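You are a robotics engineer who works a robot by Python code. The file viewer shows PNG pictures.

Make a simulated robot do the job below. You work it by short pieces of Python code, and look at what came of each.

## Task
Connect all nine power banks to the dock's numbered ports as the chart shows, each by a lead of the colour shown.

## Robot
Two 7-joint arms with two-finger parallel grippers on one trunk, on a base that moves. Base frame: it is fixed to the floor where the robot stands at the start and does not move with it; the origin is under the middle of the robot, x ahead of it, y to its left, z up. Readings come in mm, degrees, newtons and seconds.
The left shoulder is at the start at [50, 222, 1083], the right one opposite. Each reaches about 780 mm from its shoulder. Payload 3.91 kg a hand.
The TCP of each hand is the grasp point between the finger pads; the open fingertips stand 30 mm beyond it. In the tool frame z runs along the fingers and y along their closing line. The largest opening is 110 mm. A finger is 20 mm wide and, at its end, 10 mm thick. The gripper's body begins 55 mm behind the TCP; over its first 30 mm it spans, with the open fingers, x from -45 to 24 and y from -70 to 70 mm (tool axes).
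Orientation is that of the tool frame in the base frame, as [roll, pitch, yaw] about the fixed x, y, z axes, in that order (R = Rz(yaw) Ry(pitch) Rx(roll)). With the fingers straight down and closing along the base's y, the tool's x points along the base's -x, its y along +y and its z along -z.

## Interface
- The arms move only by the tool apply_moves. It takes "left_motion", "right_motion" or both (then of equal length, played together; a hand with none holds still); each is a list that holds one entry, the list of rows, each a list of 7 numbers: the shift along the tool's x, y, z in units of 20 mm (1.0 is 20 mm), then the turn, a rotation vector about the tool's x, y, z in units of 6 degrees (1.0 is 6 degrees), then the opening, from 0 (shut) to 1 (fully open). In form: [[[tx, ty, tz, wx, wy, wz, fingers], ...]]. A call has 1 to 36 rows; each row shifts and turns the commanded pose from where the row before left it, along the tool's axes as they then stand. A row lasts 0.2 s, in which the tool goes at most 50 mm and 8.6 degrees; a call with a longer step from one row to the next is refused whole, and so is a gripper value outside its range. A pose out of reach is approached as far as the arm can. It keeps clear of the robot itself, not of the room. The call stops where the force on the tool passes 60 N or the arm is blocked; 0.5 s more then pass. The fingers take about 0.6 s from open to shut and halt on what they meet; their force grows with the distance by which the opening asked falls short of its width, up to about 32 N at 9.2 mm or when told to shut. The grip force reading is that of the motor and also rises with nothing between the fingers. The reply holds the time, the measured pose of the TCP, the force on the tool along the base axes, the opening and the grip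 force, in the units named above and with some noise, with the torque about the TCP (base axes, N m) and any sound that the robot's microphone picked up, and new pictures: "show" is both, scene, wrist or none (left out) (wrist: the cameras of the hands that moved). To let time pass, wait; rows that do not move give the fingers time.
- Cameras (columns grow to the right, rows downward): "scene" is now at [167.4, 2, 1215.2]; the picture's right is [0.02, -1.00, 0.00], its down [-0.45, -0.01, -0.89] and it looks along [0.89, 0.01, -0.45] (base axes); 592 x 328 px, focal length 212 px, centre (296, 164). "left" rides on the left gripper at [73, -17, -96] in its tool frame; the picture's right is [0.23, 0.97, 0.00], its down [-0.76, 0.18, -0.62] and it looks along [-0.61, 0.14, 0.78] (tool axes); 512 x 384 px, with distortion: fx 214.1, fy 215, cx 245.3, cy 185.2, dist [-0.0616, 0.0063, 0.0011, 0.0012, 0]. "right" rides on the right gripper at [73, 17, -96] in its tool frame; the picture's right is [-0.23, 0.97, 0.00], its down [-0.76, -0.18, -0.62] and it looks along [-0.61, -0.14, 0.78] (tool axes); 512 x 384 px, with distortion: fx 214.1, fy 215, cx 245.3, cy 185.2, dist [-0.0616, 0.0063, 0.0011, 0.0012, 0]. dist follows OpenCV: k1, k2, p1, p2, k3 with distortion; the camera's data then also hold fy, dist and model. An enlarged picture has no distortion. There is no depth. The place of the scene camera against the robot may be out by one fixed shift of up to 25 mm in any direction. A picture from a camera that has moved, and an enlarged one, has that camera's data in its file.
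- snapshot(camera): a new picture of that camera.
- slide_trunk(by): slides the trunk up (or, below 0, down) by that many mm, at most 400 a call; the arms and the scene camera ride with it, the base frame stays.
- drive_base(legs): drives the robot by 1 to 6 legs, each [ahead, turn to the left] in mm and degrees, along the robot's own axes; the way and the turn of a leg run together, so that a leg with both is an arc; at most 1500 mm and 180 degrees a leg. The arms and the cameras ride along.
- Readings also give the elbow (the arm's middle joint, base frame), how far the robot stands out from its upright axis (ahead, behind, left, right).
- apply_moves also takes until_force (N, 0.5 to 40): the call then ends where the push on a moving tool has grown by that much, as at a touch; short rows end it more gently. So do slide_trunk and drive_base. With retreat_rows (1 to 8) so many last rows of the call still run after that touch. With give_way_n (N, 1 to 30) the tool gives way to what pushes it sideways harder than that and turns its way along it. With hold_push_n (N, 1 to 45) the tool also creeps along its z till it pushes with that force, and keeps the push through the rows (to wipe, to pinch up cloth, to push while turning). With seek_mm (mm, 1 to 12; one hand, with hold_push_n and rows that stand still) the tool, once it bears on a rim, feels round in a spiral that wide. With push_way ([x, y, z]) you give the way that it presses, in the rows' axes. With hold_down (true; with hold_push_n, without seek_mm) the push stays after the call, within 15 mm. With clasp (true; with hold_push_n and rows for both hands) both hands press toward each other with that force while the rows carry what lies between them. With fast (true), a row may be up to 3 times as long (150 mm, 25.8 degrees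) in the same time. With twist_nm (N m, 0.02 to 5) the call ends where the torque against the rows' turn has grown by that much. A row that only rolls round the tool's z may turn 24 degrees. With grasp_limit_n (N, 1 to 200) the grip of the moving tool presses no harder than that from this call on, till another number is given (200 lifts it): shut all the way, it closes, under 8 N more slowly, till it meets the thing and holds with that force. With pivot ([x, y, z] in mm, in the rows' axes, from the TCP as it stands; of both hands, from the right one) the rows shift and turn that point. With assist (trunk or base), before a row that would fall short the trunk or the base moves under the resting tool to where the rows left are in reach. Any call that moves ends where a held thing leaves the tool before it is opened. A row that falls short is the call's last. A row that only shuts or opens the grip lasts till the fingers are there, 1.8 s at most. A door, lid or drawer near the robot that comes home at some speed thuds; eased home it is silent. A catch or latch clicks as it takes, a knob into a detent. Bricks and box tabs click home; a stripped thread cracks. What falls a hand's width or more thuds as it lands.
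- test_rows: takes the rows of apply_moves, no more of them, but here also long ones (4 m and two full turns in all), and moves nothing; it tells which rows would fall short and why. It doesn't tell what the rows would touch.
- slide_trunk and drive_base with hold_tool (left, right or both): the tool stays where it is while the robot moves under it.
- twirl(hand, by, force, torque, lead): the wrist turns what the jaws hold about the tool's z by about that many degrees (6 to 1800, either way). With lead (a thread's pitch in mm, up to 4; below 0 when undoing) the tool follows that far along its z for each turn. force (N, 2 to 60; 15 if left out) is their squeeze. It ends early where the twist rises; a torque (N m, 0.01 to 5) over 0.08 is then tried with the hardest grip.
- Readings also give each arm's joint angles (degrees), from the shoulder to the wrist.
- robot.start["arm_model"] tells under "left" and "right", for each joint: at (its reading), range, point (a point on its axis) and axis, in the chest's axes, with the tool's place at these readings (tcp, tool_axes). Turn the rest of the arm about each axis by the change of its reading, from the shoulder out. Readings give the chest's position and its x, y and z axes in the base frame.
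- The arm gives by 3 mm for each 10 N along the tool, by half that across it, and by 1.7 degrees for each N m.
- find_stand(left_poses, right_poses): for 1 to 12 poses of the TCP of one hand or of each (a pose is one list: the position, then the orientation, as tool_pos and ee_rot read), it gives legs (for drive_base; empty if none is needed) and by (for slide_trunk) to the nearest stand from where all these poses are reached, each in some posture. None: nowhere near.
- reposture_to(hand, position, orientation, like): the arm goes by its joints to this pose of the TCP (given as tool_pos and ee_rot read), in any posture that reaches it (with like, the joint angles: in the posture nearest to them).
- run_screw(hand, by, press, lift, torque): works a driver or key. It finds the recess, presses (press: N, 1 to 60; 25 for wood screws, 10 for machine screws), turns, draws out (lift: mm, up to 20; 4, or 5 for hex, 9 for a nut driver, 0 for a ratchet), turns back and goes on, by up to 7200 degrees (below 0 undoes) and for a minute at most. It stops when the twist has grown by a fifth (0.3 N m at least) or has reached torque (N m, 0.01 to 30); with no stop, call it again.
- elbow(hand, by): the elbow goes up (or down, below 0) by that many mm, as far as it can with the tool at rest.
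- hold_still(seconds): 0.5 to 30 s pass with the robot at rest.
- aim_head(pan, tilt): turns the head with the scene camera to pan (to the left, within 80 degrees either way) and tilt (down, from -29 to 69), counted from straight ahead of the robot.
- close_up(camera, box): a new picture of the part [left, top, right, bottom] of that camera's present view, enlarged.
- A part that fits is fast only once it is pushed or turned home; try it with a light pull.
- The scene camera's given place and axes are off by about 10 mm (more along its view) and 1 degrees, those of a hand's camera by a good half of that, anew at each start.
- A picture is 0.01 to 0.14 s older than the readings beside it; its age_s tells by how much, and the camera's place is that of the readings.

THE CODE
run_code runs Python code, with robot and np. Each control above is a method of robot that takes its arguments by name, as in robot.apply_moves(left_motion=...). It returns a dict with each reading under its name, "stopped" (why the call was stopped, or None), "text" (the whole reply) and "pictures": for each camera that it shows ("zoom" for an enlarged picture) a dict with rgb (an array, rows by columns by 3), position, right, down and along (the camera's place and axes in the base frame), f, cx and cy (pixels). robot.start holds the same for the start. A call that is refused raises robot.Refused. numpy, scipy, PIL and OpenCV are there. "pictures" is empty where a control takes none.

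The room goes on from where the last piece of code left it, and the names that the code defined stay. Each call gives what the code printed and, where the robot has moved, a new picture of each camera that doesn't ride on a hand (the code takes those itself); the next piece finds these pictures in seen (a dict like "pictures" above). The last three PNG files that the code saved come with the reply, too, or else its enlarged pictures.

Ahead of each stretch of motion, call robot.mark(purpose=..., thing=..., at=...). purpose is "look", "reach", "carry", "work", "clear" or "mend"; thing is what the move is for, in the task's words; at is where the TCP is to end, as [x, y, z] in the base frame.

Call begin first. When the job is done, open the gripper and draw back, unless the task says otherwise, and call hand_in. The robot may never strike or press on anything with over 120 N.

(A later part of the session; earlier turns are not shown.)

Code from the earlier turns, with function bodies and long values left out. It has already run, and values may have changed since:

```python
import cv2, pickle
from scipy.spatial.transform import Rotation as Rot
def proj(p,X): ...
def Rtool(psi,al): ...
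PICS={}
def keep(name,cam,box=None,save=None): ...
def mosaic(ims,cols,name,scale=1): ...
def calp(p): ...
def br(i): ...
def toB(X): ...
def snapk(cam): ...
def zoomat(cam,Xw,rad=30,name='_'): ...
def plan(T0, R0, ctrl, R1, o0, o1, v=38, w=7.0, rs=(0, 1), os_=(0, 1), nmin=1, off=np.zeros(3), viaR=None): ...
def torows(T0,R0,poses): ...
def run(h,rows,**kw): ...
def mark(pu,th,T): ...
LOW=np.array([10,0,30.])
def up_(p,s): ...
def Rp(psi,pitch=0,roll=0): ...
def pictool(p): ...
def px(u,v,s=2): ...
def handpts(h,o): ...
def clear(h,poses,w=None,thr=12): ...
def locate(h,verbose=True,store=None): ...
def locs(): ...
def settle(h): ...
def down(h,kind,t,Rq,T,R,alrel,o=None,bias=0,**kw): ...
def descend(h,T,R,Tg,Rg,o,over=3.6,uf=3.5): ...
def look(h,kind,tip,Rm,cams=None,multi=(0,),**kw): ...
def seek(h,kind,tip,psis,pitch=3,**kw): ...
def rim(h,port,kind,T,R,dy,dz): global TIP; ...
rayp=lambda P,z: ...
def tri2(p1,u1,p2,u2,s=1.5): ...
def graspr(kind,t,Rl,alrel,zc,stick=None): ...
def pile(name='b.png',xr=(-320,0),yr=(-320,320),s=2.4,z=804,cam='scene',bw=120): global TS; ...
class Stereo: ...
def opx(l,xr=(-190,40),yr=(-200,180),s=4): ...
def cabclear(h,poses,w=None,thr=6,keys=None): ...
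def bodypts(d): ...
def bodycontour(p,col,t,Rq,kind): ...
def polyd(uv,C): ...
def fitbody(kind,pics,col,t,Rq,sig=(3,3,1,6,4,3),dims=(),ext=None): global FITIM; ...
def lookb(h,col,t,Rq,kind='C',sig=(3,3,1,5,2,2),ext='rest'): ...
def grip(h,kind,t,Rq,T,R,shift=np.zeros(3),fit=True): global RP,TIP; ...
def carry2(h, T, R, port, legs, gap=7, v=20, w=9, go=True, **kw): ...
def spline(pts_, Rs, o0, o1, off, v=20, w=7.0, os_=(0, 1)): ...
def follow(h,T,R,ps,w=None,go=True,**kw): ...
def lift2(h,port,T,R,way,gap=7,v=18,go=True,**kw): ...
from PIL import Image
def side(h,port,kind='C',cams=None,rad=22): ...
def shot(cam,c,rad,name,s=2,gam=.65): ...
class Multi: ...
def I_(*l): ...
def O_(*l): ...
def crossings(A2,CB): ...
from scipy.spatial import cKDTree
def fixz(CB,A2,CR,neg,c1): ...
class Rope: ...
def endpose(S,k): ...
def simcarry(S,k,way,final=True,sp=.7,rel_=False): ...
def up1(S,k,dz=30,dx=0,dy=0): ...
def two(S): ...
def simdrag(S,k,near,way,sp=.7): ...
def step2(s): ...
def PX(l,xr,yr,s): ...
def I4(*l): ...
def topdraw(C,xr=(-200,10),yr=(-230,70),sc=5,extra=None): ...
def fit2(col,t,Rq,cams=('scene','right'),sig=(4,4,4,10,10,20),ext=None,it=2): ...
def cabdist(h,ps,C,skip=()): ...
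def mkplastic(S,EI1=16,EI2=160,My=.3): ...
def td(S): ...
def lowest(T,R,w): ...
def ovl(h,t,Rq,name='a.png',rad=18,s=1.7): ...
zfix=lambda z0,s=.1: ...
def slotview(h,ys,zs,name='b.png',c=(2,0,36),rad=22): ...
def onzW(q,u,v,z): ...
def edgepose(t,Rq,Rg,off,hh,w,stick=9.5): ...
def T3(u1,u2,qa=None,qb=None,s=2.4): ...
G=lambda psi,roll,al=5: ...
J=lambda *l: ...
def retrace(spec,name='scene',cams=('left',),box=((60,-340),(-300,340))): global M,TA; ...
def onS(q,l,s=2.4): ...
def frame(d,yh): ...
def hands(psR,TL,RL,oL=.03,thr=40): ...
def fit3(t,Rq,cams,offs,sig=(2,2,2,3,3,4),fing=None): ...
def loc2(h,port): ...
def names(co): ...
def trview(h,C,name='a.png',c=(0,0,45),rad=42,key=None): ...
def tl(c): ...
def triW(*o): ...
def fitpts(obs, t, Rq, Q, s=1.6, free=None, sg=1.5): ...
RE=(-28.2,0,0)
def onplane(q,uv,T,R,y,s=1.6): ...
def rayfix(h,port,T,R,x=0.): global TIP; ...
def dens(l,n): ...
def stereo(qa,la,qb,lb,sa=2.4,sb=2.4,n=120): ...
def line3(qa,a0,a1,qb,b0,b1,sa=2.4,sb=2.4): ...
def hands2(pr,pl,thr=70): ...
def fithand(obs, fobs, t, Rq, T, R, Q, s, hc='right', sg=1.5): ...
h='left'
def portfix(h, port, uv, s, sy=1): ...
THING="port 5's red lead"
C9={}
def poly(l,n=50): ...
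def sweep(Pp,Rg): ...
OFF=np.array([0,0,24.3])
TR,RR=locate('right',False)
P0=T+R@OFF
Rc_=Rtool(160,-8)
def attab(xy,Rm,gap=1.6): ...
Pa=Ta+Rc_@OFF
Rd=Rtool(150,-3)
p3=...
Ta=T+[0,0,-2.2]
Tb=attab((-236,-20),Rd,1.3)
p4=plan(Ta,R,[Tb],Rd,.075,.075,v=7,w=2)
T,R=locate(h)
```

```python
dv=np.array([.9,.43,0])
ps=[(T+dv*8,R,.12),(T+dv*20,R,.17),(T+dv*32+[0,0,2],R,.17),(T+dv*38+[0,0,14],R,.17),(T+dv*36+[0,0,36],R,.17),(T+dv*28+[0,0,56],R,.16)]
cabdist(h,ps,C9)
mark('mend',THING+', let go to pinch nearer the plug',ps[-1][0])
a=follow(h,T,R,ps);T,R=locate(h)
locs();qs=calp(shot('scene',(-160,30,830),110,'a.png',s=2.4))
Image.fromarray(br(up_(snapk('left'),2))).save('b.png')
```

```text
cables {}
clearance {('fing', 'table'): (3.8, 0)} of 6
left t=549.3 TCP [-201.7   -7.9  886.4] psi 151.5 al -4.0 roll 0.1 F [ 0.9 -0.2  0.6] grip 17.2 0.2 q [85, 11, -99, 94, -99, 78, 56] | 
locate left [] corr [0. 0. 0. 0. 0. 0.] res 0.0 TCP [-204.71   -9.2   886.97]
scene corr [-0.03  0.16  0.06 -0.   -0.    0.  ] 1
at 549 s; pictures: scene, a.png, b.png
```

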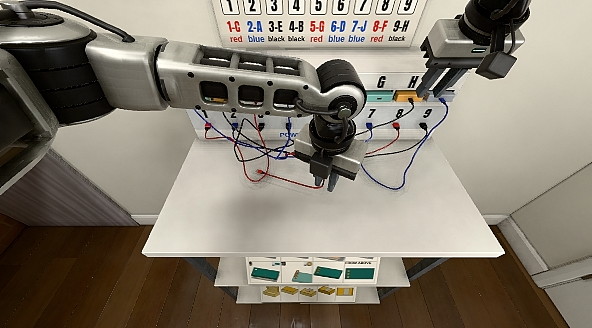

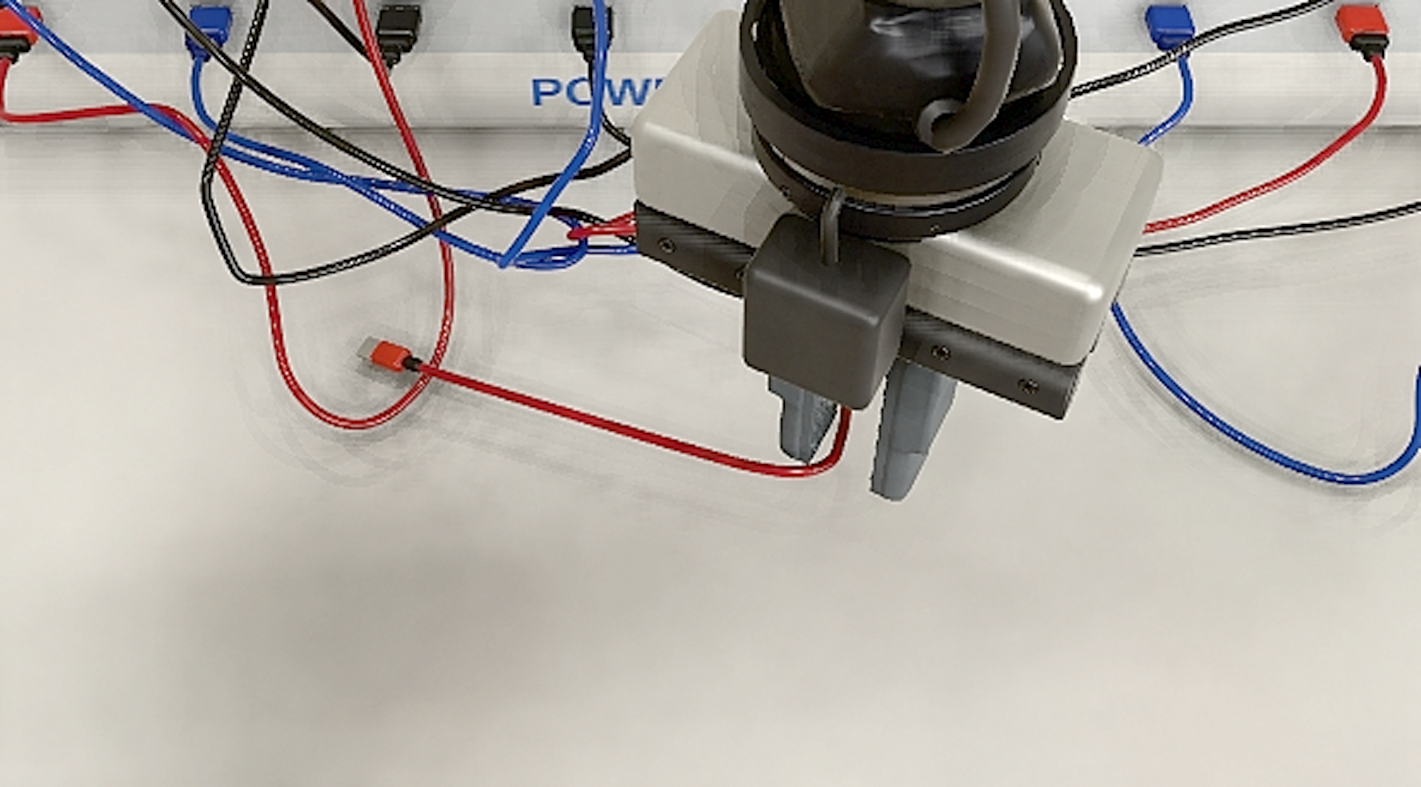

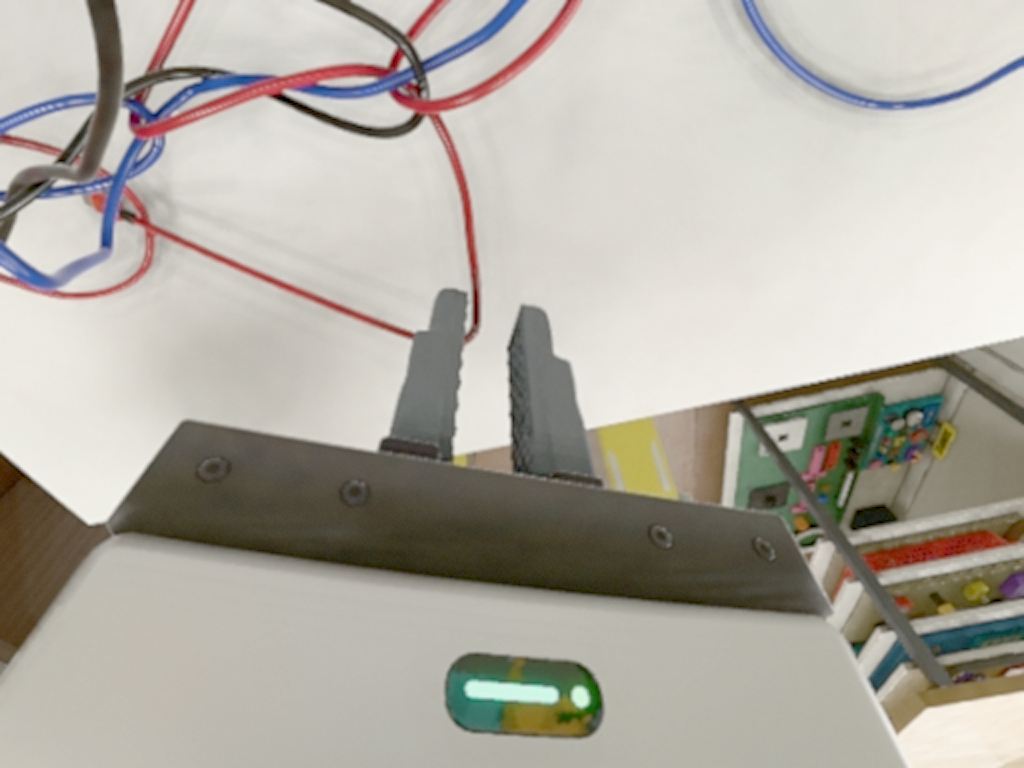

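```python
ql=calp(keep('_','left',[0,0,260,195]));Image.fromarray(br(up_(PICS['_'],2.4))).save('b.png')
Q={};ims=[]
Xp=onzW(qs,*px(390,355,2.4),810)
for c_ in('scene','left'):
    p=zoomat(c_,Xp,22);Q[c_]=calp(p);ims.append(br(up_(p,1.3)))
mosaic(ims,2,'a.png')
```

```text
at 549 s; pictures: b.png, a.png
```

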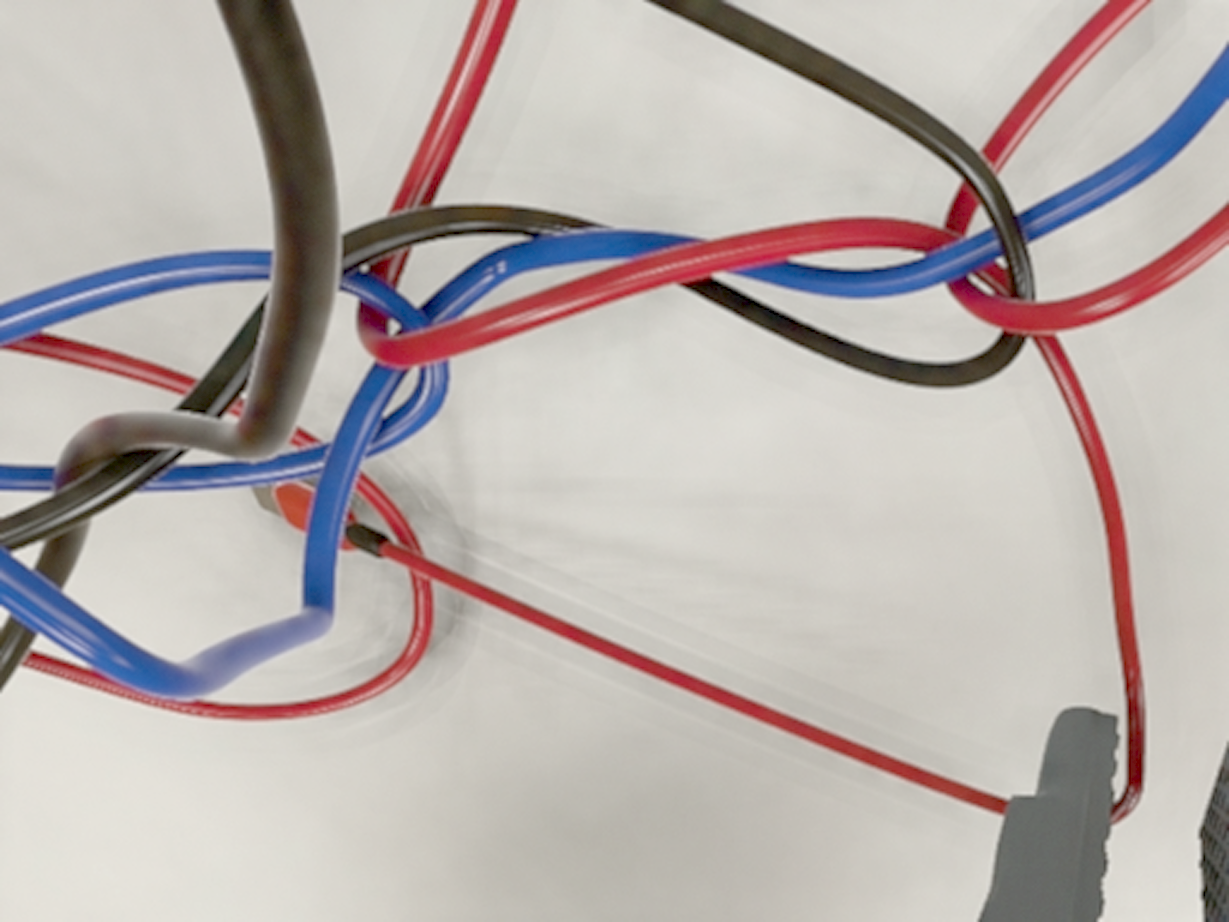

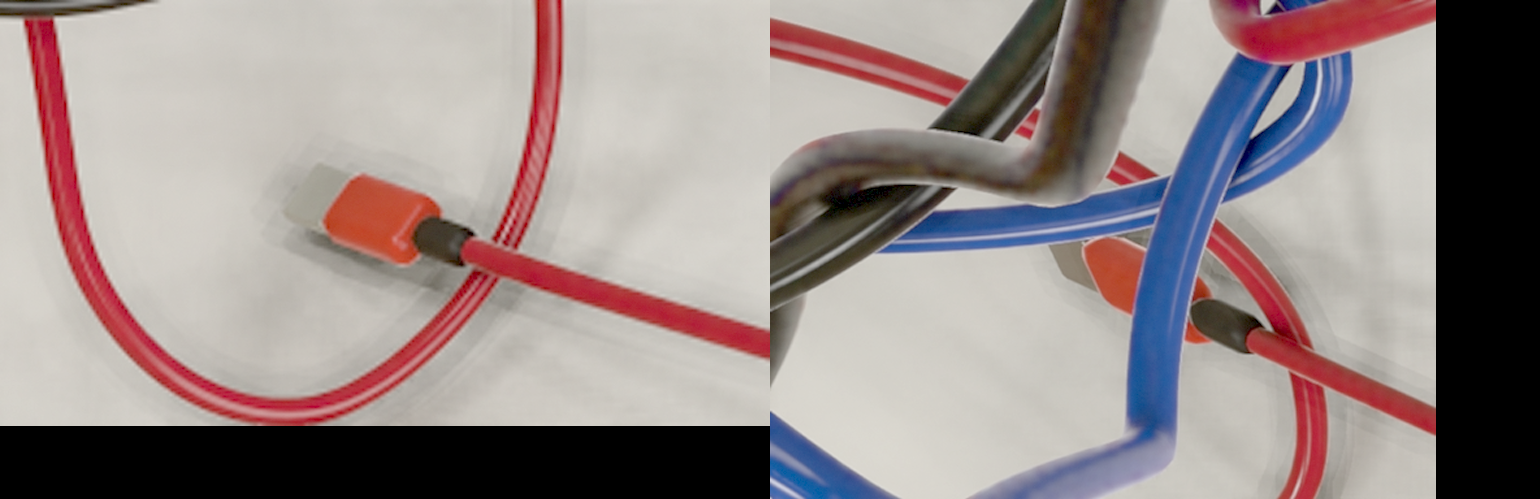

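```python
obs={'scene':[((0,-4,1.25),(317,165)),((0,4,1.25),(284,207)),(RE,(465,247)),((-6.7,4,1.25),(322,222)),((-6.7,-4,1.25),(352,178))],'left':[(RE,(485,338)),((0,4,1.25),(292,274))]}
tR,RqR,sh=fitpts(obs,np.array([-112,150,803.]),Rp(72,12,-15),Q,s=1.3,free='left',sg=1.)
R1c=stereo(qs,[420,366,500,390,600,422,700,452,770,470],ql,[385,548,500,600,700,686,900,770,1000,806],n=40);print(np.round(R1c[::3]).astype(int).tolist())
C10={k:C9[k] for k in('K1','K3','K1c','R3c','K2c')}
C10['B2c']=stereo(qs,[600,20,598,120,570,165,535,215,505,262,540,258,580,250],ql,[0,565,100,650,185,685,250,650,320,615,325,520,360,420,400,360],n=40)
C10['B1a']=stereo(qs,[360,188,430,228,500,258,550,268,582,255],ql,[0,478,150,478,300,465,400,430,435,385],n=25)
C10['R1m']=poly([(-108,75,868),(-118,40,872),(-122,10,874),(-118,-12,862)]);C10['K3b2']=poly([(-100,35,845),(-125,10,848),(-128,-10,852),(-115,-20,868)])
for k in('B2c','B1a'): print(k,np.round(C10[k][::4]).astype(int).tolist())
im=br(up_(keep('_','left',[0,0,260,195]),2.4))
for k,C_ in C10.items():
    for u,v in proj(ql,toB(C_))*2.4:
        if abs(u)<3000 and abs(v)<3000: cv2.circle(im,(int(u),int(v)),3,(0,255,0),-1)
Image.fromarray(im).save('b.png')
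```

```text
tip [-120.92  150.23  808.09] [ 54.86  16.81 -10.41] shift [-1.37 -1.68 -1.29] res px [ 2.6 -2.4 -2.1  2.9 -0.5  1.5 -3.   1.6  4.1 -2.5 -1.4 -1.6  0.1  1.7]
err [0.2 0.4 4.9] len 134.0
[[-137, 127, 816], [-142, 118, 820], [-148, 109, 823], [-155, 99, 827], [-161, 90, 830], [-166, 81, 833], [-172, 72, 836], [-177, 64, 839], [-183, 55, 842], [-188, 47, 845], [-193, 39, 847], [-198, 31, 850], [-202, 23, 852], [-204, 18, 853]]
err [ 0.2 13.2 23.8] len 124.0
err [ 0.2 12.2 19.3] len 73.0
B2c [[-122, 58, 939], [-125, 57, 934], [-126, 61, 927], [-129, 66, 919], [-137, 72, 914], [-141, 77, 907], [-141, 84, 895], [-142, 94, 880], [-141, 92, 872], [-121, 80, 857]]
B1a [[-110, 140, 863], [-113, 131, 864], [-117, 122, 864], [-121, 110, 860], [-124, 98, 856], [-124, 85, 853], [-122, 72, 857]]
at 549 s; pictures: b.png
```

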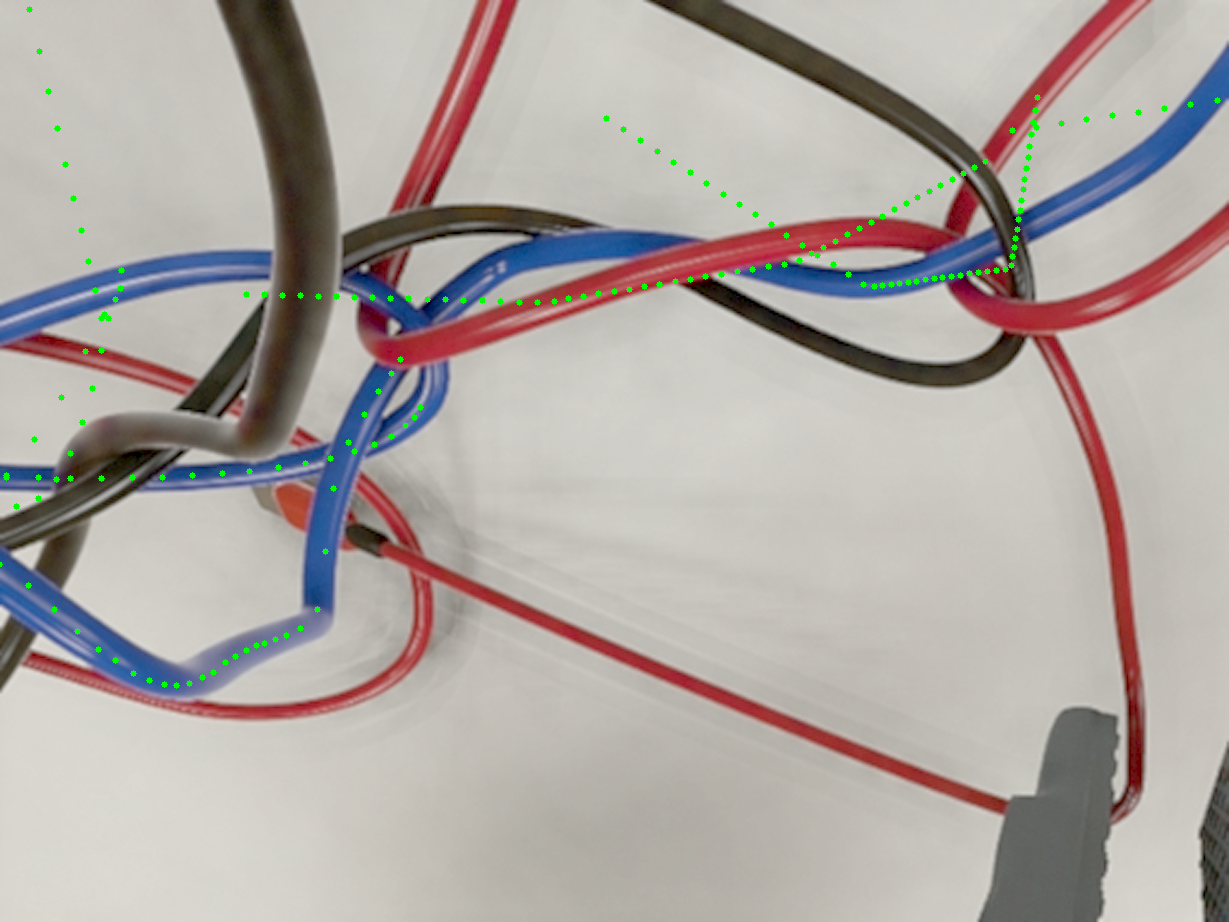

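```python
T,R=pictool(snapk(h));OFF=np.array([0,0,23.5])
C10['R2']=poly([(-100,140,850),(-125,120,820),(-145,125,810),(-165,145,808),(-155,172,815),(-125,185,840),(-100,205,880)])
C10['B3']=poly([(-60,-125,850),(-100,-110,840),(-150,-115,815),(-190,-150,803),(-190,-185,803),(-150,-215,840),(-110,-260,890),(-70,-290,935)])
sl=np.r_[0,np.cumsum(np.linalg.norm(np.diff(R1c,axis=0),axis=1))];at_=lambda s_:np.array([np.interp(s_,sl,v) for v in R1c.T])
for s_,ro,al in[(45,-62,10),(48,-66,15),(45,-68,5)]:
    Pp=at_(s_)+[0,0,-2];dd=at_(s_-15)-at_(s_+15);psi=np.degrees(np.arctan2(dd[1],dd[0]));pit=-np.degrees(np.arcsin(dd[2]/np.linalg.norm(dd)))
    Rg=Rp(psi,pit,ro)@Rtool(0,al);Tg=Pp-Rg@OFF;print('---',s_,ro,al,Pp,round(psi),round(pit),Rg[:,2])
    cabdist(h,[(Tg-Rg[:,2]*k,Rg,.13) for k in(0,10,25,50)],C10);clear(h,[(Tg,Rg,.13)],thr=25)
    p1=plan(T,R,[T+[-30,30,40],Tg-Rg[:,2]*90+[0,0,20],Tg-Rg[:,2]*30],Rg,.16,.13,v=30,w=8,rs=(0,.85));cabdist(h,p1,C10)
    p2=spline([Pp,Pp+[-28,-28,22],(-232,25,890),(-238,-22,905),(-225,-55,905)],[Rg,Rp(psi+8,pit-8,ro+5)@Rtool(0,al),Rp(115,12,ro+45)@Rtool(0,al),Rp(170,15,ro+88)@Rtool(0,al),Rp(222,8,ro+126)@Rtool(0,al)],0,0,OFF,v=16,w=7)
    cabdist(h,p2,C10);hands2([(TR,RR,.2)],p2)
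    Te,Re,_=p2[-1];t1=Te+Re@Rg.T@(tR-Tg);Rq1=Re@Rg.T@RqR@Rp(0,0,180);print(t1,Rot.from_matrix(Rq1).as_euler('ZYX',degrees=True))
    Tr,Rr=graspr('C',t1,Rq1,21,-7.5,9.3);hands([(Tr,Rr,.2)],Te,Re,thr=45);cabdist('right',[(Tr-Rr[:,2]*k,Rr,.2) for k in(0,30,60)],C10);clear('right',[(Tr-Rr[:,2]*k,Rr,.2) for k in(0,60)],thr=30)
    L=p1[1::2]+p1[-1:]+[(Tg,Rg,.1)]+p2[1::2]+p2[-1:];print(len(p1),len(p2),robot.test_rows(left_motion=[torows(T,R,L)])['text'][:300])
    print(robot.test_rows(right_motion=[torows(TR,RR,plan(TR,RR,[Tr-Rr[:,2]*100,Tr],Rr,.2,.2))])['text'][:200])
```

```text
--- 45 -62 10 [-159.8    91.01  827.55] 57 16 [ 0.75 -0.44 -0.49]
cables {}
clearance {('body', 'table'): (13.5, 0), ('fing', 'table'): (8.9, 0)} of 1
cables {}
cables {}
hand gap [245, 233, 221, 210, 192, 175, 157, 140, 125, 114, 104, 94, 98, 106, 108, 116, 126, 138, 141, 144, 148, 152, 156, 160, 163, 165, 166, 166, 166]
[-279.21 -103.33  893.89] [-136.03    9.26  -63.47]
hands {('fing', 'fing'): (25.0, 0)}
cables {('cam', 'R3c'): (7.4, 1)}
clearance {('cam', 'banks'): (19.8, 1), ('cam', 'F'): (13.4, 1), ('wrist', 'dock'): (4.0, 1)} of 2
17 29 left hand would fall short: row 6, 7, 8, 9, 10, 11, 12 (row 6: joint 5 at its end (1 is at the shoulder); short by 23.0 mm and 13.0 degrees; another posture of the arm reaches the last pose; with assist the robot looks for a place from which the rows are in reach)
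every row is in reach
--- 48 -66 15 [-161.37   88.58  828.37] 57 16 [ 0.82 -0.36 -0.45]
cables {}
clearance {('body', 'table'): (9.9, 0), ('fing', 'table'): (9.7, 0)} of 1
cables {}
cables {}
hand gap [239, 228, 216, 206, 188, 170, 151, 132, 116, 103, 95, 86, 88, 94, 94, 101, 113, 127, 131, 136, 141, 145, 150, 154, 157, 159, 160, 161, 162]
[-281.32 -105.41  893.39] [-135.92    9.32  -63.42]
hands {('fing', 'fing'): (27.5, 0)}
cables {}
clearance {('cam', 'banks'): (21.9, 1), ('cam', 'F'): (15.7, 1), ('wrist', 'dock'): (5.2, 1)} of 2
17 29 left hand would fall short: row 6, 7, 8, 9, 10, 11, 12 (row 6: joint 3, 5 at its end (1 is at the shoulder); short by 18.0 mm and 10.0 degrees; another posture of the arm reaches the last pose; with assist the robot looks for a place from which the rows are in reach)
every row is in reach
--- 45 -68 5 [-159.8    91.01  827.55] 57 16 [ 0.77 -0.52 -0.38]
cables {}
clearance {('body', 'table'): (1.3, 0), ('fing', 'table'): (8.3, 0)} of 1
cables {}
cables {}
hand gap [263, 251, 239, 227, 209, 190, 172, 156, 141, 127, 115, 101, 100, 107, 116, 118, 125, 135, 136, 138, 141, 144, 148, 151, 153, 154, 154, 154, 154]
[-279.21 -103.33  893.89] [-136.03    9.26  -63.47]
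hands {('fing', 'fing'): (25.8, 0)}
cables {('cam', 'R3c'): (7.4, 1)}
clearance {('cam', 'banks'): (19.8, 1), ('cam', 'F'): (13.4, 1), ('wrist', 'dock'): (4.0, 1)} of 2
18 29 left hand would fall short: row 5, 6, 7, 8, 9, 10, 11, 12, 13, 14 (row 5: joint 5 at its end (1 is at the shoulder); short by 3.0 mm and 2.0 degrees; another posture of the arm reaches the last pose; with assist the robot looks for a place from which the rows are in reach)
every row is in reach
at 549 s; pictures: scene
```

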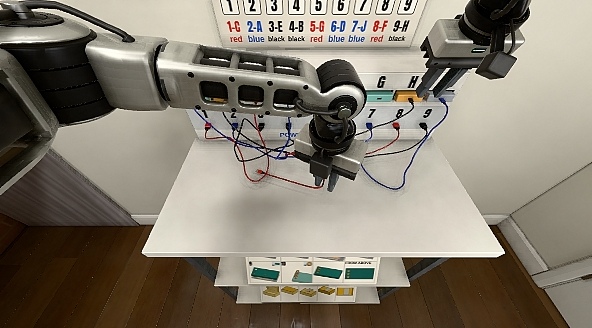

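```python
def mk(s_,ro,al,fr,pe,hd=222):
    Pp=at_(s_)+[0,0,-2];psi,pit=57,16
    Rg=Rp(psi,pit,ro)@Rtool(0,al);Tg=Pp-Rg@OFF
    p1=plan(T,R,[T+[-40,10,30],Tg-Rg[:,2]*80+[0,0,15],Tg-Rg[:,2]*30],Rg,.16,.13,v=30,w=8,rs=(0,.85))
    dr=fr-ro
    p2=spline([Pp,Pp+[-22,-30,20],(-215,20,885),(-232,-22,903),pe],[Rg,Rp(psi+10,pit-6,ro+dr*.08)@Rtool(0,al),Rp(115,16,ro+dr*.38)@Rtool(0,al),Rp(170,20,ro+dr*.7)@Rtool(0,al),Rp(hd,10,fr)@Rtool(0,al)],0,0,OFF,v=16,w=7)
    return Pp,Rg,Tg,p1,p2
for s_,ro,al in[(45,-62,25),(45,-62,35),(45,-54,25),(45,-54,15),(45,-68,30)]:
    Pp,Rg,Tg,p1,p2=mk(s_,ro,al,ro+126,(-228,-50,905));print('---',s_,ro,al,Rg[:,2])
    cabdist(h,p1+[(Tg-Rg[:,2]*k,Rg,.13) for k in(0,10,25)],C10);clear(h,[(Tg,Rg,.13)],thr=25);cabdist(h,p2,C10)
    L=p1[1::2]+p1[-1:]+[(Tg,Rg,.1)]+p2[1::2]+p2[-1:];print(len(p1),len(p2),robot.test_rows(left_motion=[torows(T,R,L)])['text'][:200])
```

```text
--- 45 -62 25 [ 0.83 -0.19 -0.53]
cables {}
clearance {('body', 'table'): (19.2, 0), ('fing', 'table'): (10.0, 0)} of 1
cables {}
16 28 left hand would fall short: row 7, 8, 9, 10 (row 7: joint 3, 5 at its end (1 is at the shoulder); short by 20.0 mm and 8.0 degrees; another posture of the arm reaches the last pose; with assist the ro
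--- 45 -62 35 [ 0.85 -0.02 -0.53]
cables {}
clearance {('body', 'table'): (20.0, 0), ('fing', 'table'): (10.2, 0)} of 1
cables {('cam', 'B2c'): (4.7, 23)}
15 28 every row is in reach
--- 45 -54 25 [ 0.76 -0.18 -0.63]
cables {}
clearance {('fing', 'table'): (11.0, 0)} of 1
cables {}
16 28 left hand would fall short: row 7, 8, 9, 10 (row 7: joint 3, 5 at its end (1 is at the shoulder); short by 8.0 mm and 3.0 degrees; another posture of the arm reaches the last pose; with assist the rob
--- 45 -54 15 [ 0.71 -0.35 -0.62]
cables {}
clearance {('fing', 'table'): (10.0, 0)} of 1
cables {}
16 28 left hand would fall short: row 6, 7, 8, 9, 10, 11 (row 6: joint 5 at its end (1 is at the shoulder); short by 9.0 mm and 5.0 degrees; another posture of the arm reaches the last pose; with assist the
--- 45 -68 30 [ 0.89 -0.11 -0.45]
cables {}
clearance {('body', 'table'): (10.8, 0), ('fing', 'table'): (9.8, 0)} of 1
cables {}
16 28 left hand would fall short: row 7, 8, 9, 10 (row 7: joint 3, 5 at its end (1 is at the shoulder); short by 14.0 mm and 6.0 degrees; another posture of the arm reaches the last pose; with assist the ro
at 549 s; pictures: scene
```

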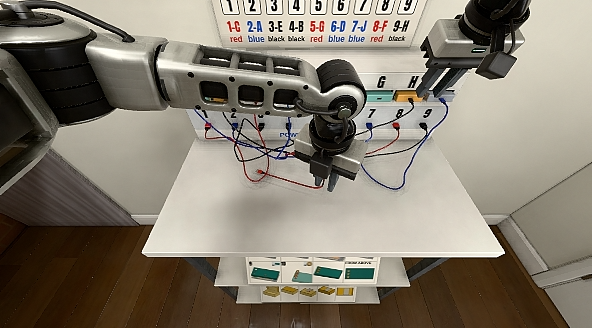

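```python
OFF=np.array([0,0,22.5]);s_,ro,al=44,-63,37
Pp=at_(s_)+[0,0,-2];Rg=Rp(57,16,ro)@Rtool(0,al);Tg=Pp-Rg@OFF
p1=plan(T,R,[T+[-40,10,30],Tg-Rg[:,2]*80+[0,0,15],Tg-Rg[:,2]*30],Rg,.16,.13,v=26,w=7.5,rs=(0,.85))
def swing(Pp,Rg,fr=60,pe=(-245,-50,912),hd=215,pi_=22):
    dr=fr-ro
    return spline([Pp,Pp+[-22,-30,20],(-220,22,888),(-243,-18,908),pe],[Rg,Rp(67,10,ro+dr*.08)@Rtool(0,al),Rp(115,22,ro+dr*.38)@Rtool(0,al),Rp(168,30,ro+dr*.7)@Rtool(0,al),Rp(hd,pi_,fr)@Rtool(0,al)],0,0,OFF,v=16,w=7)
p2=swing(Pp,Rg);cabdist(h,p1+[(Tg,Rg,.13)],C10);cabdist(h,p2,C10);hands2([(TR,RR,.2)],p2)
print('lead gap on the way in',min(cKDTree(np.concatenate(list(handpts(h,o).values()))@R_.T+T_).query(R1c)[0].min() for T_,R_,o in p1))
L=p1[1::2]+p1[-1:]+[(Tg,Rg,.1)]+p2[1::2]+p2[-1:];print(len(p1),len(p2),robot.test_rows(left_motion=[torows(T,R,L)])['text'][:200])
Te,Re,_=p2[-1];t1=Te+Re@Rg.T@(tR-Tg);Rq1=Re@Rg.T@RqR@Rp(0,0,180);print(t1,Rot.from_matrix(Rq1).as_euler('ZYX',degrees=True))
Tr,Rr=graspr('C',t1,Rq1,18,-7,9.3);hands([(Tr,Rr,.2)],Te,Re,thr=45);cabdist('right',[(Tr-Rr[:,2]*k,Rr,.2) for k in(0,30,60)],C10);clear('right',[(Tr-Rr[:,2]*k,Rr,.2) for k in(0,60)],thr=40)
print(robot.test_rows(right_motion=[torows(TR,RR,plan(TR,RR,[Tr-Rr[:,2]*70,Tr],Rr,.2,.2))])['text'][:200])
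```

```text
cables {}
cables {}
hand gap [200, 187, 175, 162, 142, 125, 111, 103, 91, 78, 62, 70, 75, 81, 93, 108, 125, 132, 137, 141, 145, 149, 154, 158, 161]
lead gap on the way in 7.8283767453099005
16 25 every row is in reach
[-300.08  -87.98  884.14] [-143.04   23.26  -66.05]
hands {('fing', 'fing'): (24.1, 0)}
cables {}
clearance {} of 2
every row is in reach
at 549 s; pictures: scene
```

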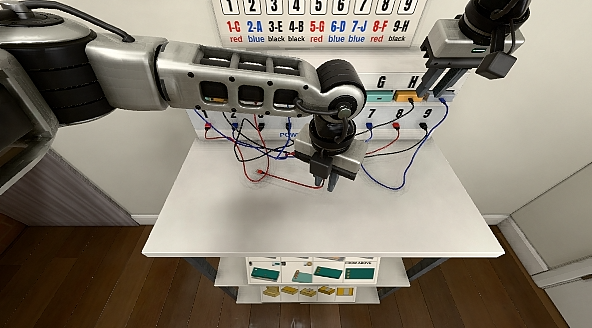

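```python
p1=plan(T,R,[T+[-25,5,45],Tg-Rg[:,2]*85+[0,0,15],Tg-Rg[:,2]*30],Rg,.16,.13,v=26,w=7.5,rs=(0,.85))
mark('reach',THING+', near its plug',Tg);a=follow(h,T,R,p1);locs();T,R=locate(h)
p=zoomat(h,Pp+[8,10,0],45);q1=calp(p);im=br(up_(p,2.2))
for u,v in proj(q1,toB(R1c))*2.2: cv2.circle(im,(int(u),int(v)),2,(0,255,0),-1)
Image.fromarray(im).save('a.png');shot('scene',Pp,70,'b.png',s=1.8)
```

```text
clearance {} of 16
left t=553.0 TCP [-202.4   92.1  852.2] psi 85.3 al 4.8 roll -58.7 F [-0.6 -0.6 -0.3] grip 15.0 0.1 q [95, 3, -144, 122, -161, 90, 56] | 
scene corr [ 0.01  0.09  0.02 -0.   -0.    0.  ] 1
locate left [] corr [0. 0. 0. 0. 0. 0.] res 0.0 TCP [-203.24   90.54  853.55]
at 553 s; pictures: scene, a.png, b.png
```

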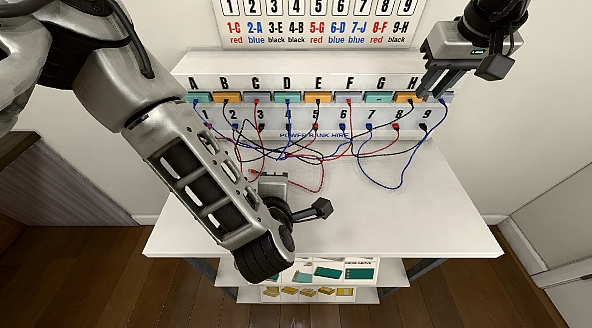

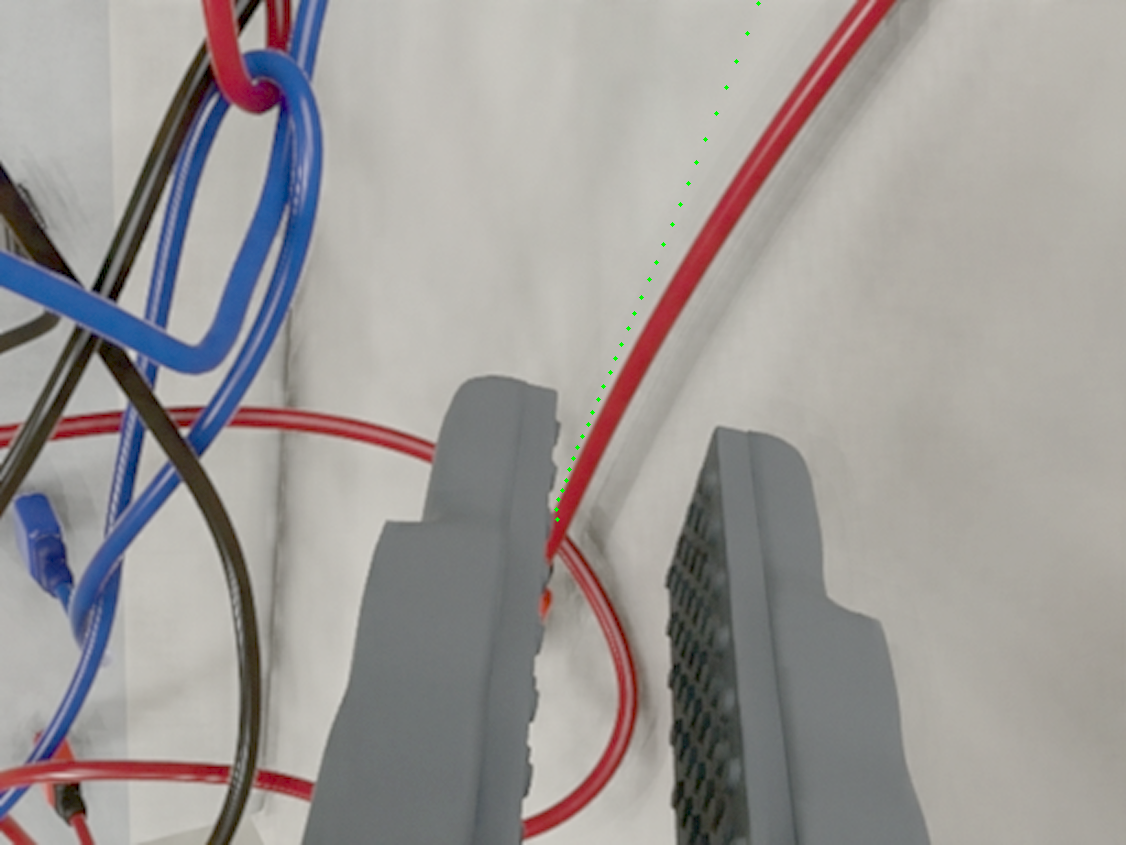

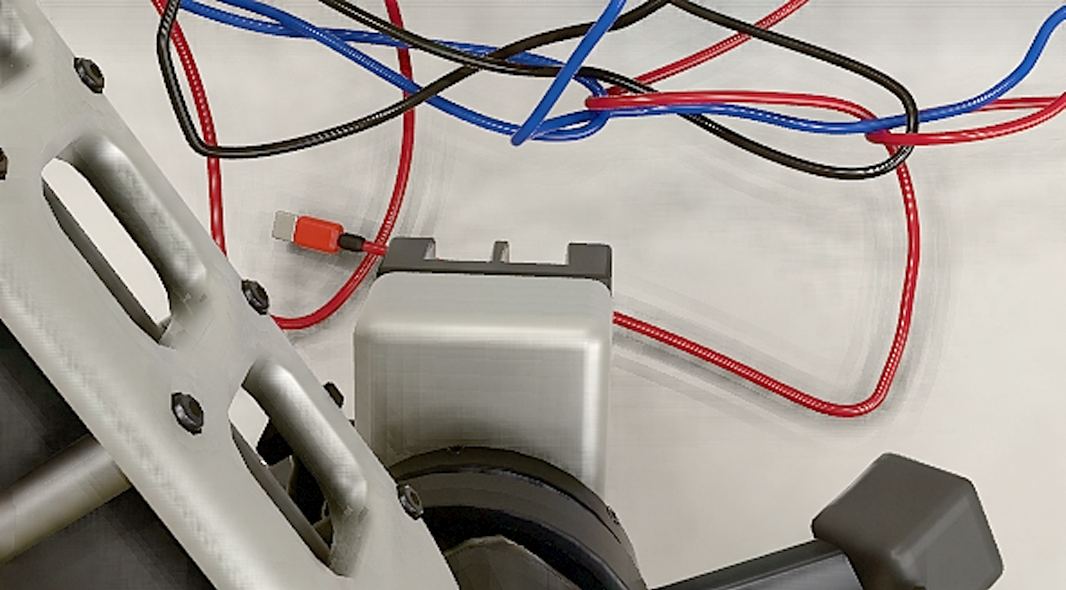

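```python
qs=calp(zoomat('scene',Pp,70))
R1c=stereo(q1,[562,530,590,465,630,380,690,270,760,160,820,70,875,0],qs,[365,245,390,251,500,280,615,318,700,355,800,402],sa=2.2,sb=1.8,n=40);print(np.round(R1c[::3],1).tolist())
Q={};p=zoomat('scene',R1c[0]+[10,15,0],20);Q['scene']=calp(p);Image.fromarray(br(up_(p,1.6))).save('a.png')
```

```text
err [0.1 0.2 0.7] len 111.0
[[-133.4, 132.2, 812.7], [-135.5, 123.2, 812.2], [-139.7, 113.0, 813.5], [-144.6, 102.8, 815.4], [-148.7, 94.0, 816.7], [-153.5, 85.4, 818.5], [-157.3, 78.0, 819.5], [-161.8, 70.8, 821.0], [-165.1, 64.7, 821.5], [-169.0, 58.8, 822.7], [-173.4, 52.9, 824.5], [-178.5, 47.3, 827.0], [-182.0, 42.6, 828.2], [-181.6, 39.7, 825.5]]
at 553 s; pictures: a.png
```

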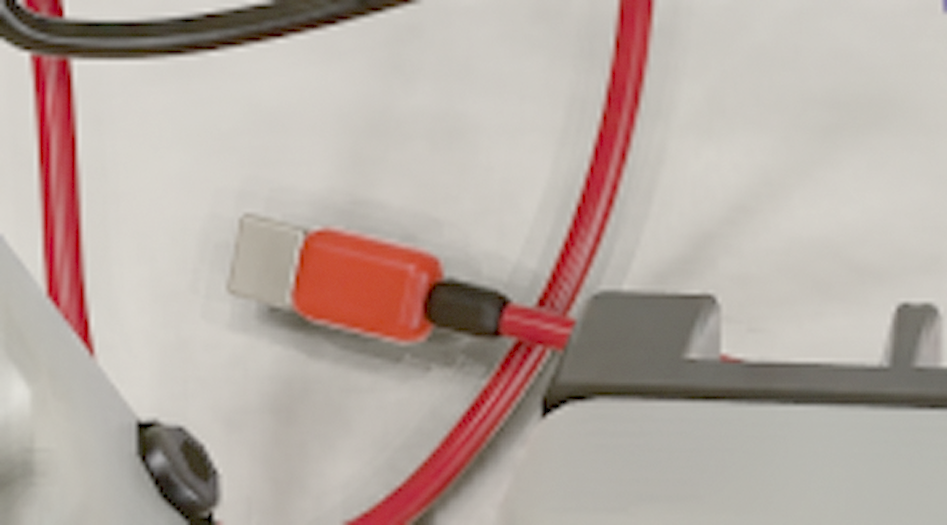

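```python
for z_ in(803,806,809,813):
    A_=np.array([onzW(qs,*px(u,v,1.8),z_) for u,v in[(365,245),(615,318),(700,355),(800,402)]]);B_=np.array([onzW(q1,*px(u,v,2.2),z_) for u,v in[(562,530),(590,465),(630,380),(690,270),(760,160),(820,70),(875,0)]])
    print(z_,np.round(A_[:,:2]).tolist(),'left X at scene Y:',np.round(np.interp(A_[:3,1],B_[::-1,1],B_[::-1,0])),np.round(B_[[0,-1],1]))
```

```text
803 [[-122.0, 146.0], [-149.0, 71.0], [-162.0, 47.0], [-178.0, 19.0]] left X at scene Y: [-120. -145. -157.] [144.  47.]
806 [[-124.0, 145.0], [-151.0, 71.0], [-164.0, 47.0], [-180.0, 19.0]] left X at scene Y: [-124. -148. -160.] [140.  46.]
809 [[-127.0, 144.0], [-153.0, 70.0], [-166.0, 47.0], [-182.0, 19.0]] left X at scene Y: [-129. -151. -163.] [137.  45.]
813 [[-130.0, 143.0], [-156.0, 70.0], [-169.0, 47.0], [-184.0, 20.0]] left X at scene Y: [-134. -155. -166.] [132.  44.]
at 553 s; pictures: none, as the robot has not moved
```

```python
R1c=poly([(-124,145,807),(-132,118,807),(-141,93,807),(-151,71,806),(-164,47,806),(-180,19,805)],100)
sl=np.r_[0,np.cumsum(np.linalg.norm(np.diff(R1c,axis=0),axis=1))]
C10['K3b2']=poly([(-100,35,845),(-120,10,848),(-122,-10,852),(-112,-20,868)])
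trA=cKDTree(np.concatenate([C10[k] for k in C10 if k!='R2']));HP=np.concatenate(list(handpts('left',.11).values()))
for s_ in(45,55,65,75,85):
    Pp=at_(s_);dd=at_(s_-12)-at_(s_+12);psi=np.degrees(np.arctan2(dd[1],dd[0]));print('s',s_,np.round(Pp),round(psi))
    for ro in(0,-10,-20):
        row=[]
        for al in(5,10,15,20,25,30,35):
            Rm=Rp(psi,0,ro)@Rtool(0,al);T_=Pp-Rm@[0,0,25];X=HP@Rm.T+T_;T_=T_+Rm[:,2]*(800.8-X[:,2].min())/Rm[2,2];X=HP@Rm.T+T_
            row.append('%4.0f/%.0f'%(trA.query(X)[0].min()-1.7,(Rm.T@(Pp-T_))[2]))
        print('  ro',ro,row)
```

```text
s 45 [-138.  102.  807.] 70
  ro 0 ['  -1/25', '  -1/25', '  -0/26', '  -0/27', '  -1/28', '  -0/29', '  -1/29']
  ro -10 ['  -1/27', '  -0/28', '  -1/29', '   0/30', '  -0/31', '   1/32', '   0/33']
  ro -20 ['  -1/30', '  -1/31', '   0/32', '  -1/33', '  -0/34', '  -1/35', '   3/36']
s 55 [-141.   93.  807.] 68
  ro 0 ['  -1/25', '  -1/25', '  -0/26', '  -1/27', '  -1/28', '  -1/29', '  -1/29']
  ro -10 ['  -0/27', '  -0/28', '   0/29', '  -0/30', '   0/31', '  -1/32', '   1/33']
  ro -20 ['  -1/30', '  -1/31', '  -0/32', '   0/33', '   0/34', '   5/35', '  11/36']
s 65 [-145.   84.  807.] 66
  ro 0 ['  -0/25', '   0/26', '  -1/27', '   0/27', '  -1/28', '  -0/29', '   0/30']
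  ro -10 ['  -1/28', '  -0/29', '   0/30', '   0/30', '   1/31', '   6/32', '   8/33']
  ro -20 ['   0/31', '   1/31', '  -0/32', '   1/33', '   8/34', '  13/35', '  17/37']
s 75 [-149.   75.  806.] 64
  ro 0 ['  -0/25', '  -1/26', '   0/27', '  -1/28', '   2/29', '   1/30', '   2/30']
  ro -10 ['  -1/28', '  -1/29', '  -0/30', '   2/31', '   7/32', '  13/33', '  15/34']
  ro -20 ['   0/31', '   0/32', '   3/33', '   9/34', '  16/35', '  22/36', '  24/37']
s 85 [-154.   66.  806.] 63
  ro 0 ['  -0/26', '   0/26', '  -1/27', '   3/28', '   7/29', '   7/30', '   8/31']
  ro -10 ['  -0/28', '   1/29', '   3/30', '   7/31', '  13/32', '  20/33', '  21/34']
  ro -20 ['  -0/31', '   5/32', '  11/33', '  18/34', '  24/35', '  30/36', '  32/37']
at 553 s; pictures: none, as the robot has not moved
```

```python
for s_ in(90,100,110):
    Pp=at_(s_);dd=at_(s_-12)-at_(s_+12);psi=np.degrees(np.arctan2(dd[1],dd[0]));print('s',s_,np.round(Pp),round(psi))
    for ro in(0,-5,-10):
        row=[]
        for al in(5,10,15,20,25):
            Rm=Rp(psi,0,ro)@Rtool(0,al);T_=Pp-Rm@[0,0,25];X=HP@Rm.T+T_;T_=T_+Rm[:,2]*(800.8-X[:,2].min())/Rm[2,2];X=HP@Rm.T+T_
            dist,j=trA.query(X);k=dist.argmin()
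            row.append('%3.0f/%.0f %s'%(dist.min()-1.7,(Rm.T@(Pp-T_))[2],np.round(trA.data[j[k]]).astype(int).tolist()))
        print('  ro',ro,row)
```

```text
s 90 [-156.   61.  806.] 62
  ro 0 [' -1/26 [-125, 58, 932]', ' -0/26 [-106, 32, 923]', '  0/27 [-138, 73, 913]', '  8/28 [-138, 73, 913]', '  9/29 [-121, 7, 872]']
  ro -5 [' -1/27 [-125, 58, 932]', ' -1/28 [-116, 45, 918]', '  1/29 [-141, 77, 907]', '  8/30 [-140, 76, 909]', ' 15/30 [-122, 10, 874]']
  ro -10 [' -1/28 [-123, 57, 936]', '  1/29 [-117, 49, 916]', '  5/30 [-141, 80, 902]', ' 10/31 [-141, 79, 904]', ' 18/32 [-141, 77, 907]']
s 100 [-161.   52.  806.] 61
  ro 0 ['  0/26 [-141, 87, 891]', '  0/26 [-134, 69, 917]', '  9/27 [-134, 69, 917]', ' 12/28 [-122, 10, 874]', ' 13/29 [-122, 10, 874]']
  ro -5 [' -1/27 [-140, 76, 909]', '  1/28 [-140, 76, 909]', '  9/29 [-140, 76, 909]', ' 17/30 [-140, 76, 909]', ' 19/30 [-122, 10, 874]']
  ro -10 ['  1/28 [-141, 84, 895]', '  5/29 [-141, 82, 899]', ' 12/30 [-141, 79, 904]', ' 19/31 [-141, 77, 907]', ' 27/32 [-122, 10, 874]']
s 110 [-166.   44.  806.] 61
  ro 0 ['  2/26 [-134, 69, 917]', ' 10/27 [-134, 69, 917]', ' 13/27 [-122, 10, 874]', ' 15/28 [-122, 10, 874]', ' 18/29 [-122, 10, 874]']
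  ro -5 ['  3/27 [-139, 75, 911]', ' 11/28 [-139, 75, 911]', ' 19/29 [-139, 75, 911]', ' 21/30 [-122, 10, 874]', ' 24/31 [-122, 10, 874]']
  ro -10 ['  7/29 [-141, 80, 902]', ' 14/29 [-141, 77, 907]', ' 20/30 [-141, 77, 907]', ' 28/31 [-140, 76, 909]', ' 31/32 [-122, 10, 874]']
at 553 s; pictures: none, as the robot has not moved
```

```python
al=16;Pp=at_(100);Rg=Rtool(61,al)
def ontab(Pp,Rm,zl=800.8):
    T_=Pp-Rm@[0,0,25];return T_+Rm[:,2]*(zl-(T_+Rm@LOW)[2])/Rm[2,2]
Tg=ontab(Pp,Rg);T1=Tg-Rg[:,2]*22
p1=plan(T,R,[np.array([-215,50,875]),T1+[-8,-8,8],T1],Rg,.13,.115,v=18,w=7);cabdist(h,p1,C10)
mark('reach',THING,Tg);a=follow(h,T,R,p1);locs();T,R=locate(h)
p=zoomat(h,Pp+[5,8,0],50);q1=calp(p);im=br(up_(p,2.2))
for u,v in proj(q1,toB(R1c[::3]))*2.2: cv2.circle(im,(int(u),int(v)),2,(0,255,0),-1)
Image.fromarray(im).save('a.png');qs=calp(shot('scene',Pp,70,'b.png',s=1.8))
```

```text
cables {}
clearance {} of 11
left t=555.6 TCP [-167.6   42.3  854.6] psi 61.2 al 15.9 roll -0.2 F [-0.5  0.3  0.1] grip 14.0 0.0 q [99, 1, -124, 86, -88, 70, -35] | 
scene corr [ 0.07  0.19  0.03 -0.    0.    0.  ] 1
locate left [] corr [0. 0. 0. 0. 0. 0.] res 0.0 TCP [-167.37   41.92  854.73]
at 556 s; pictures: scene, a.png, b.png
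```

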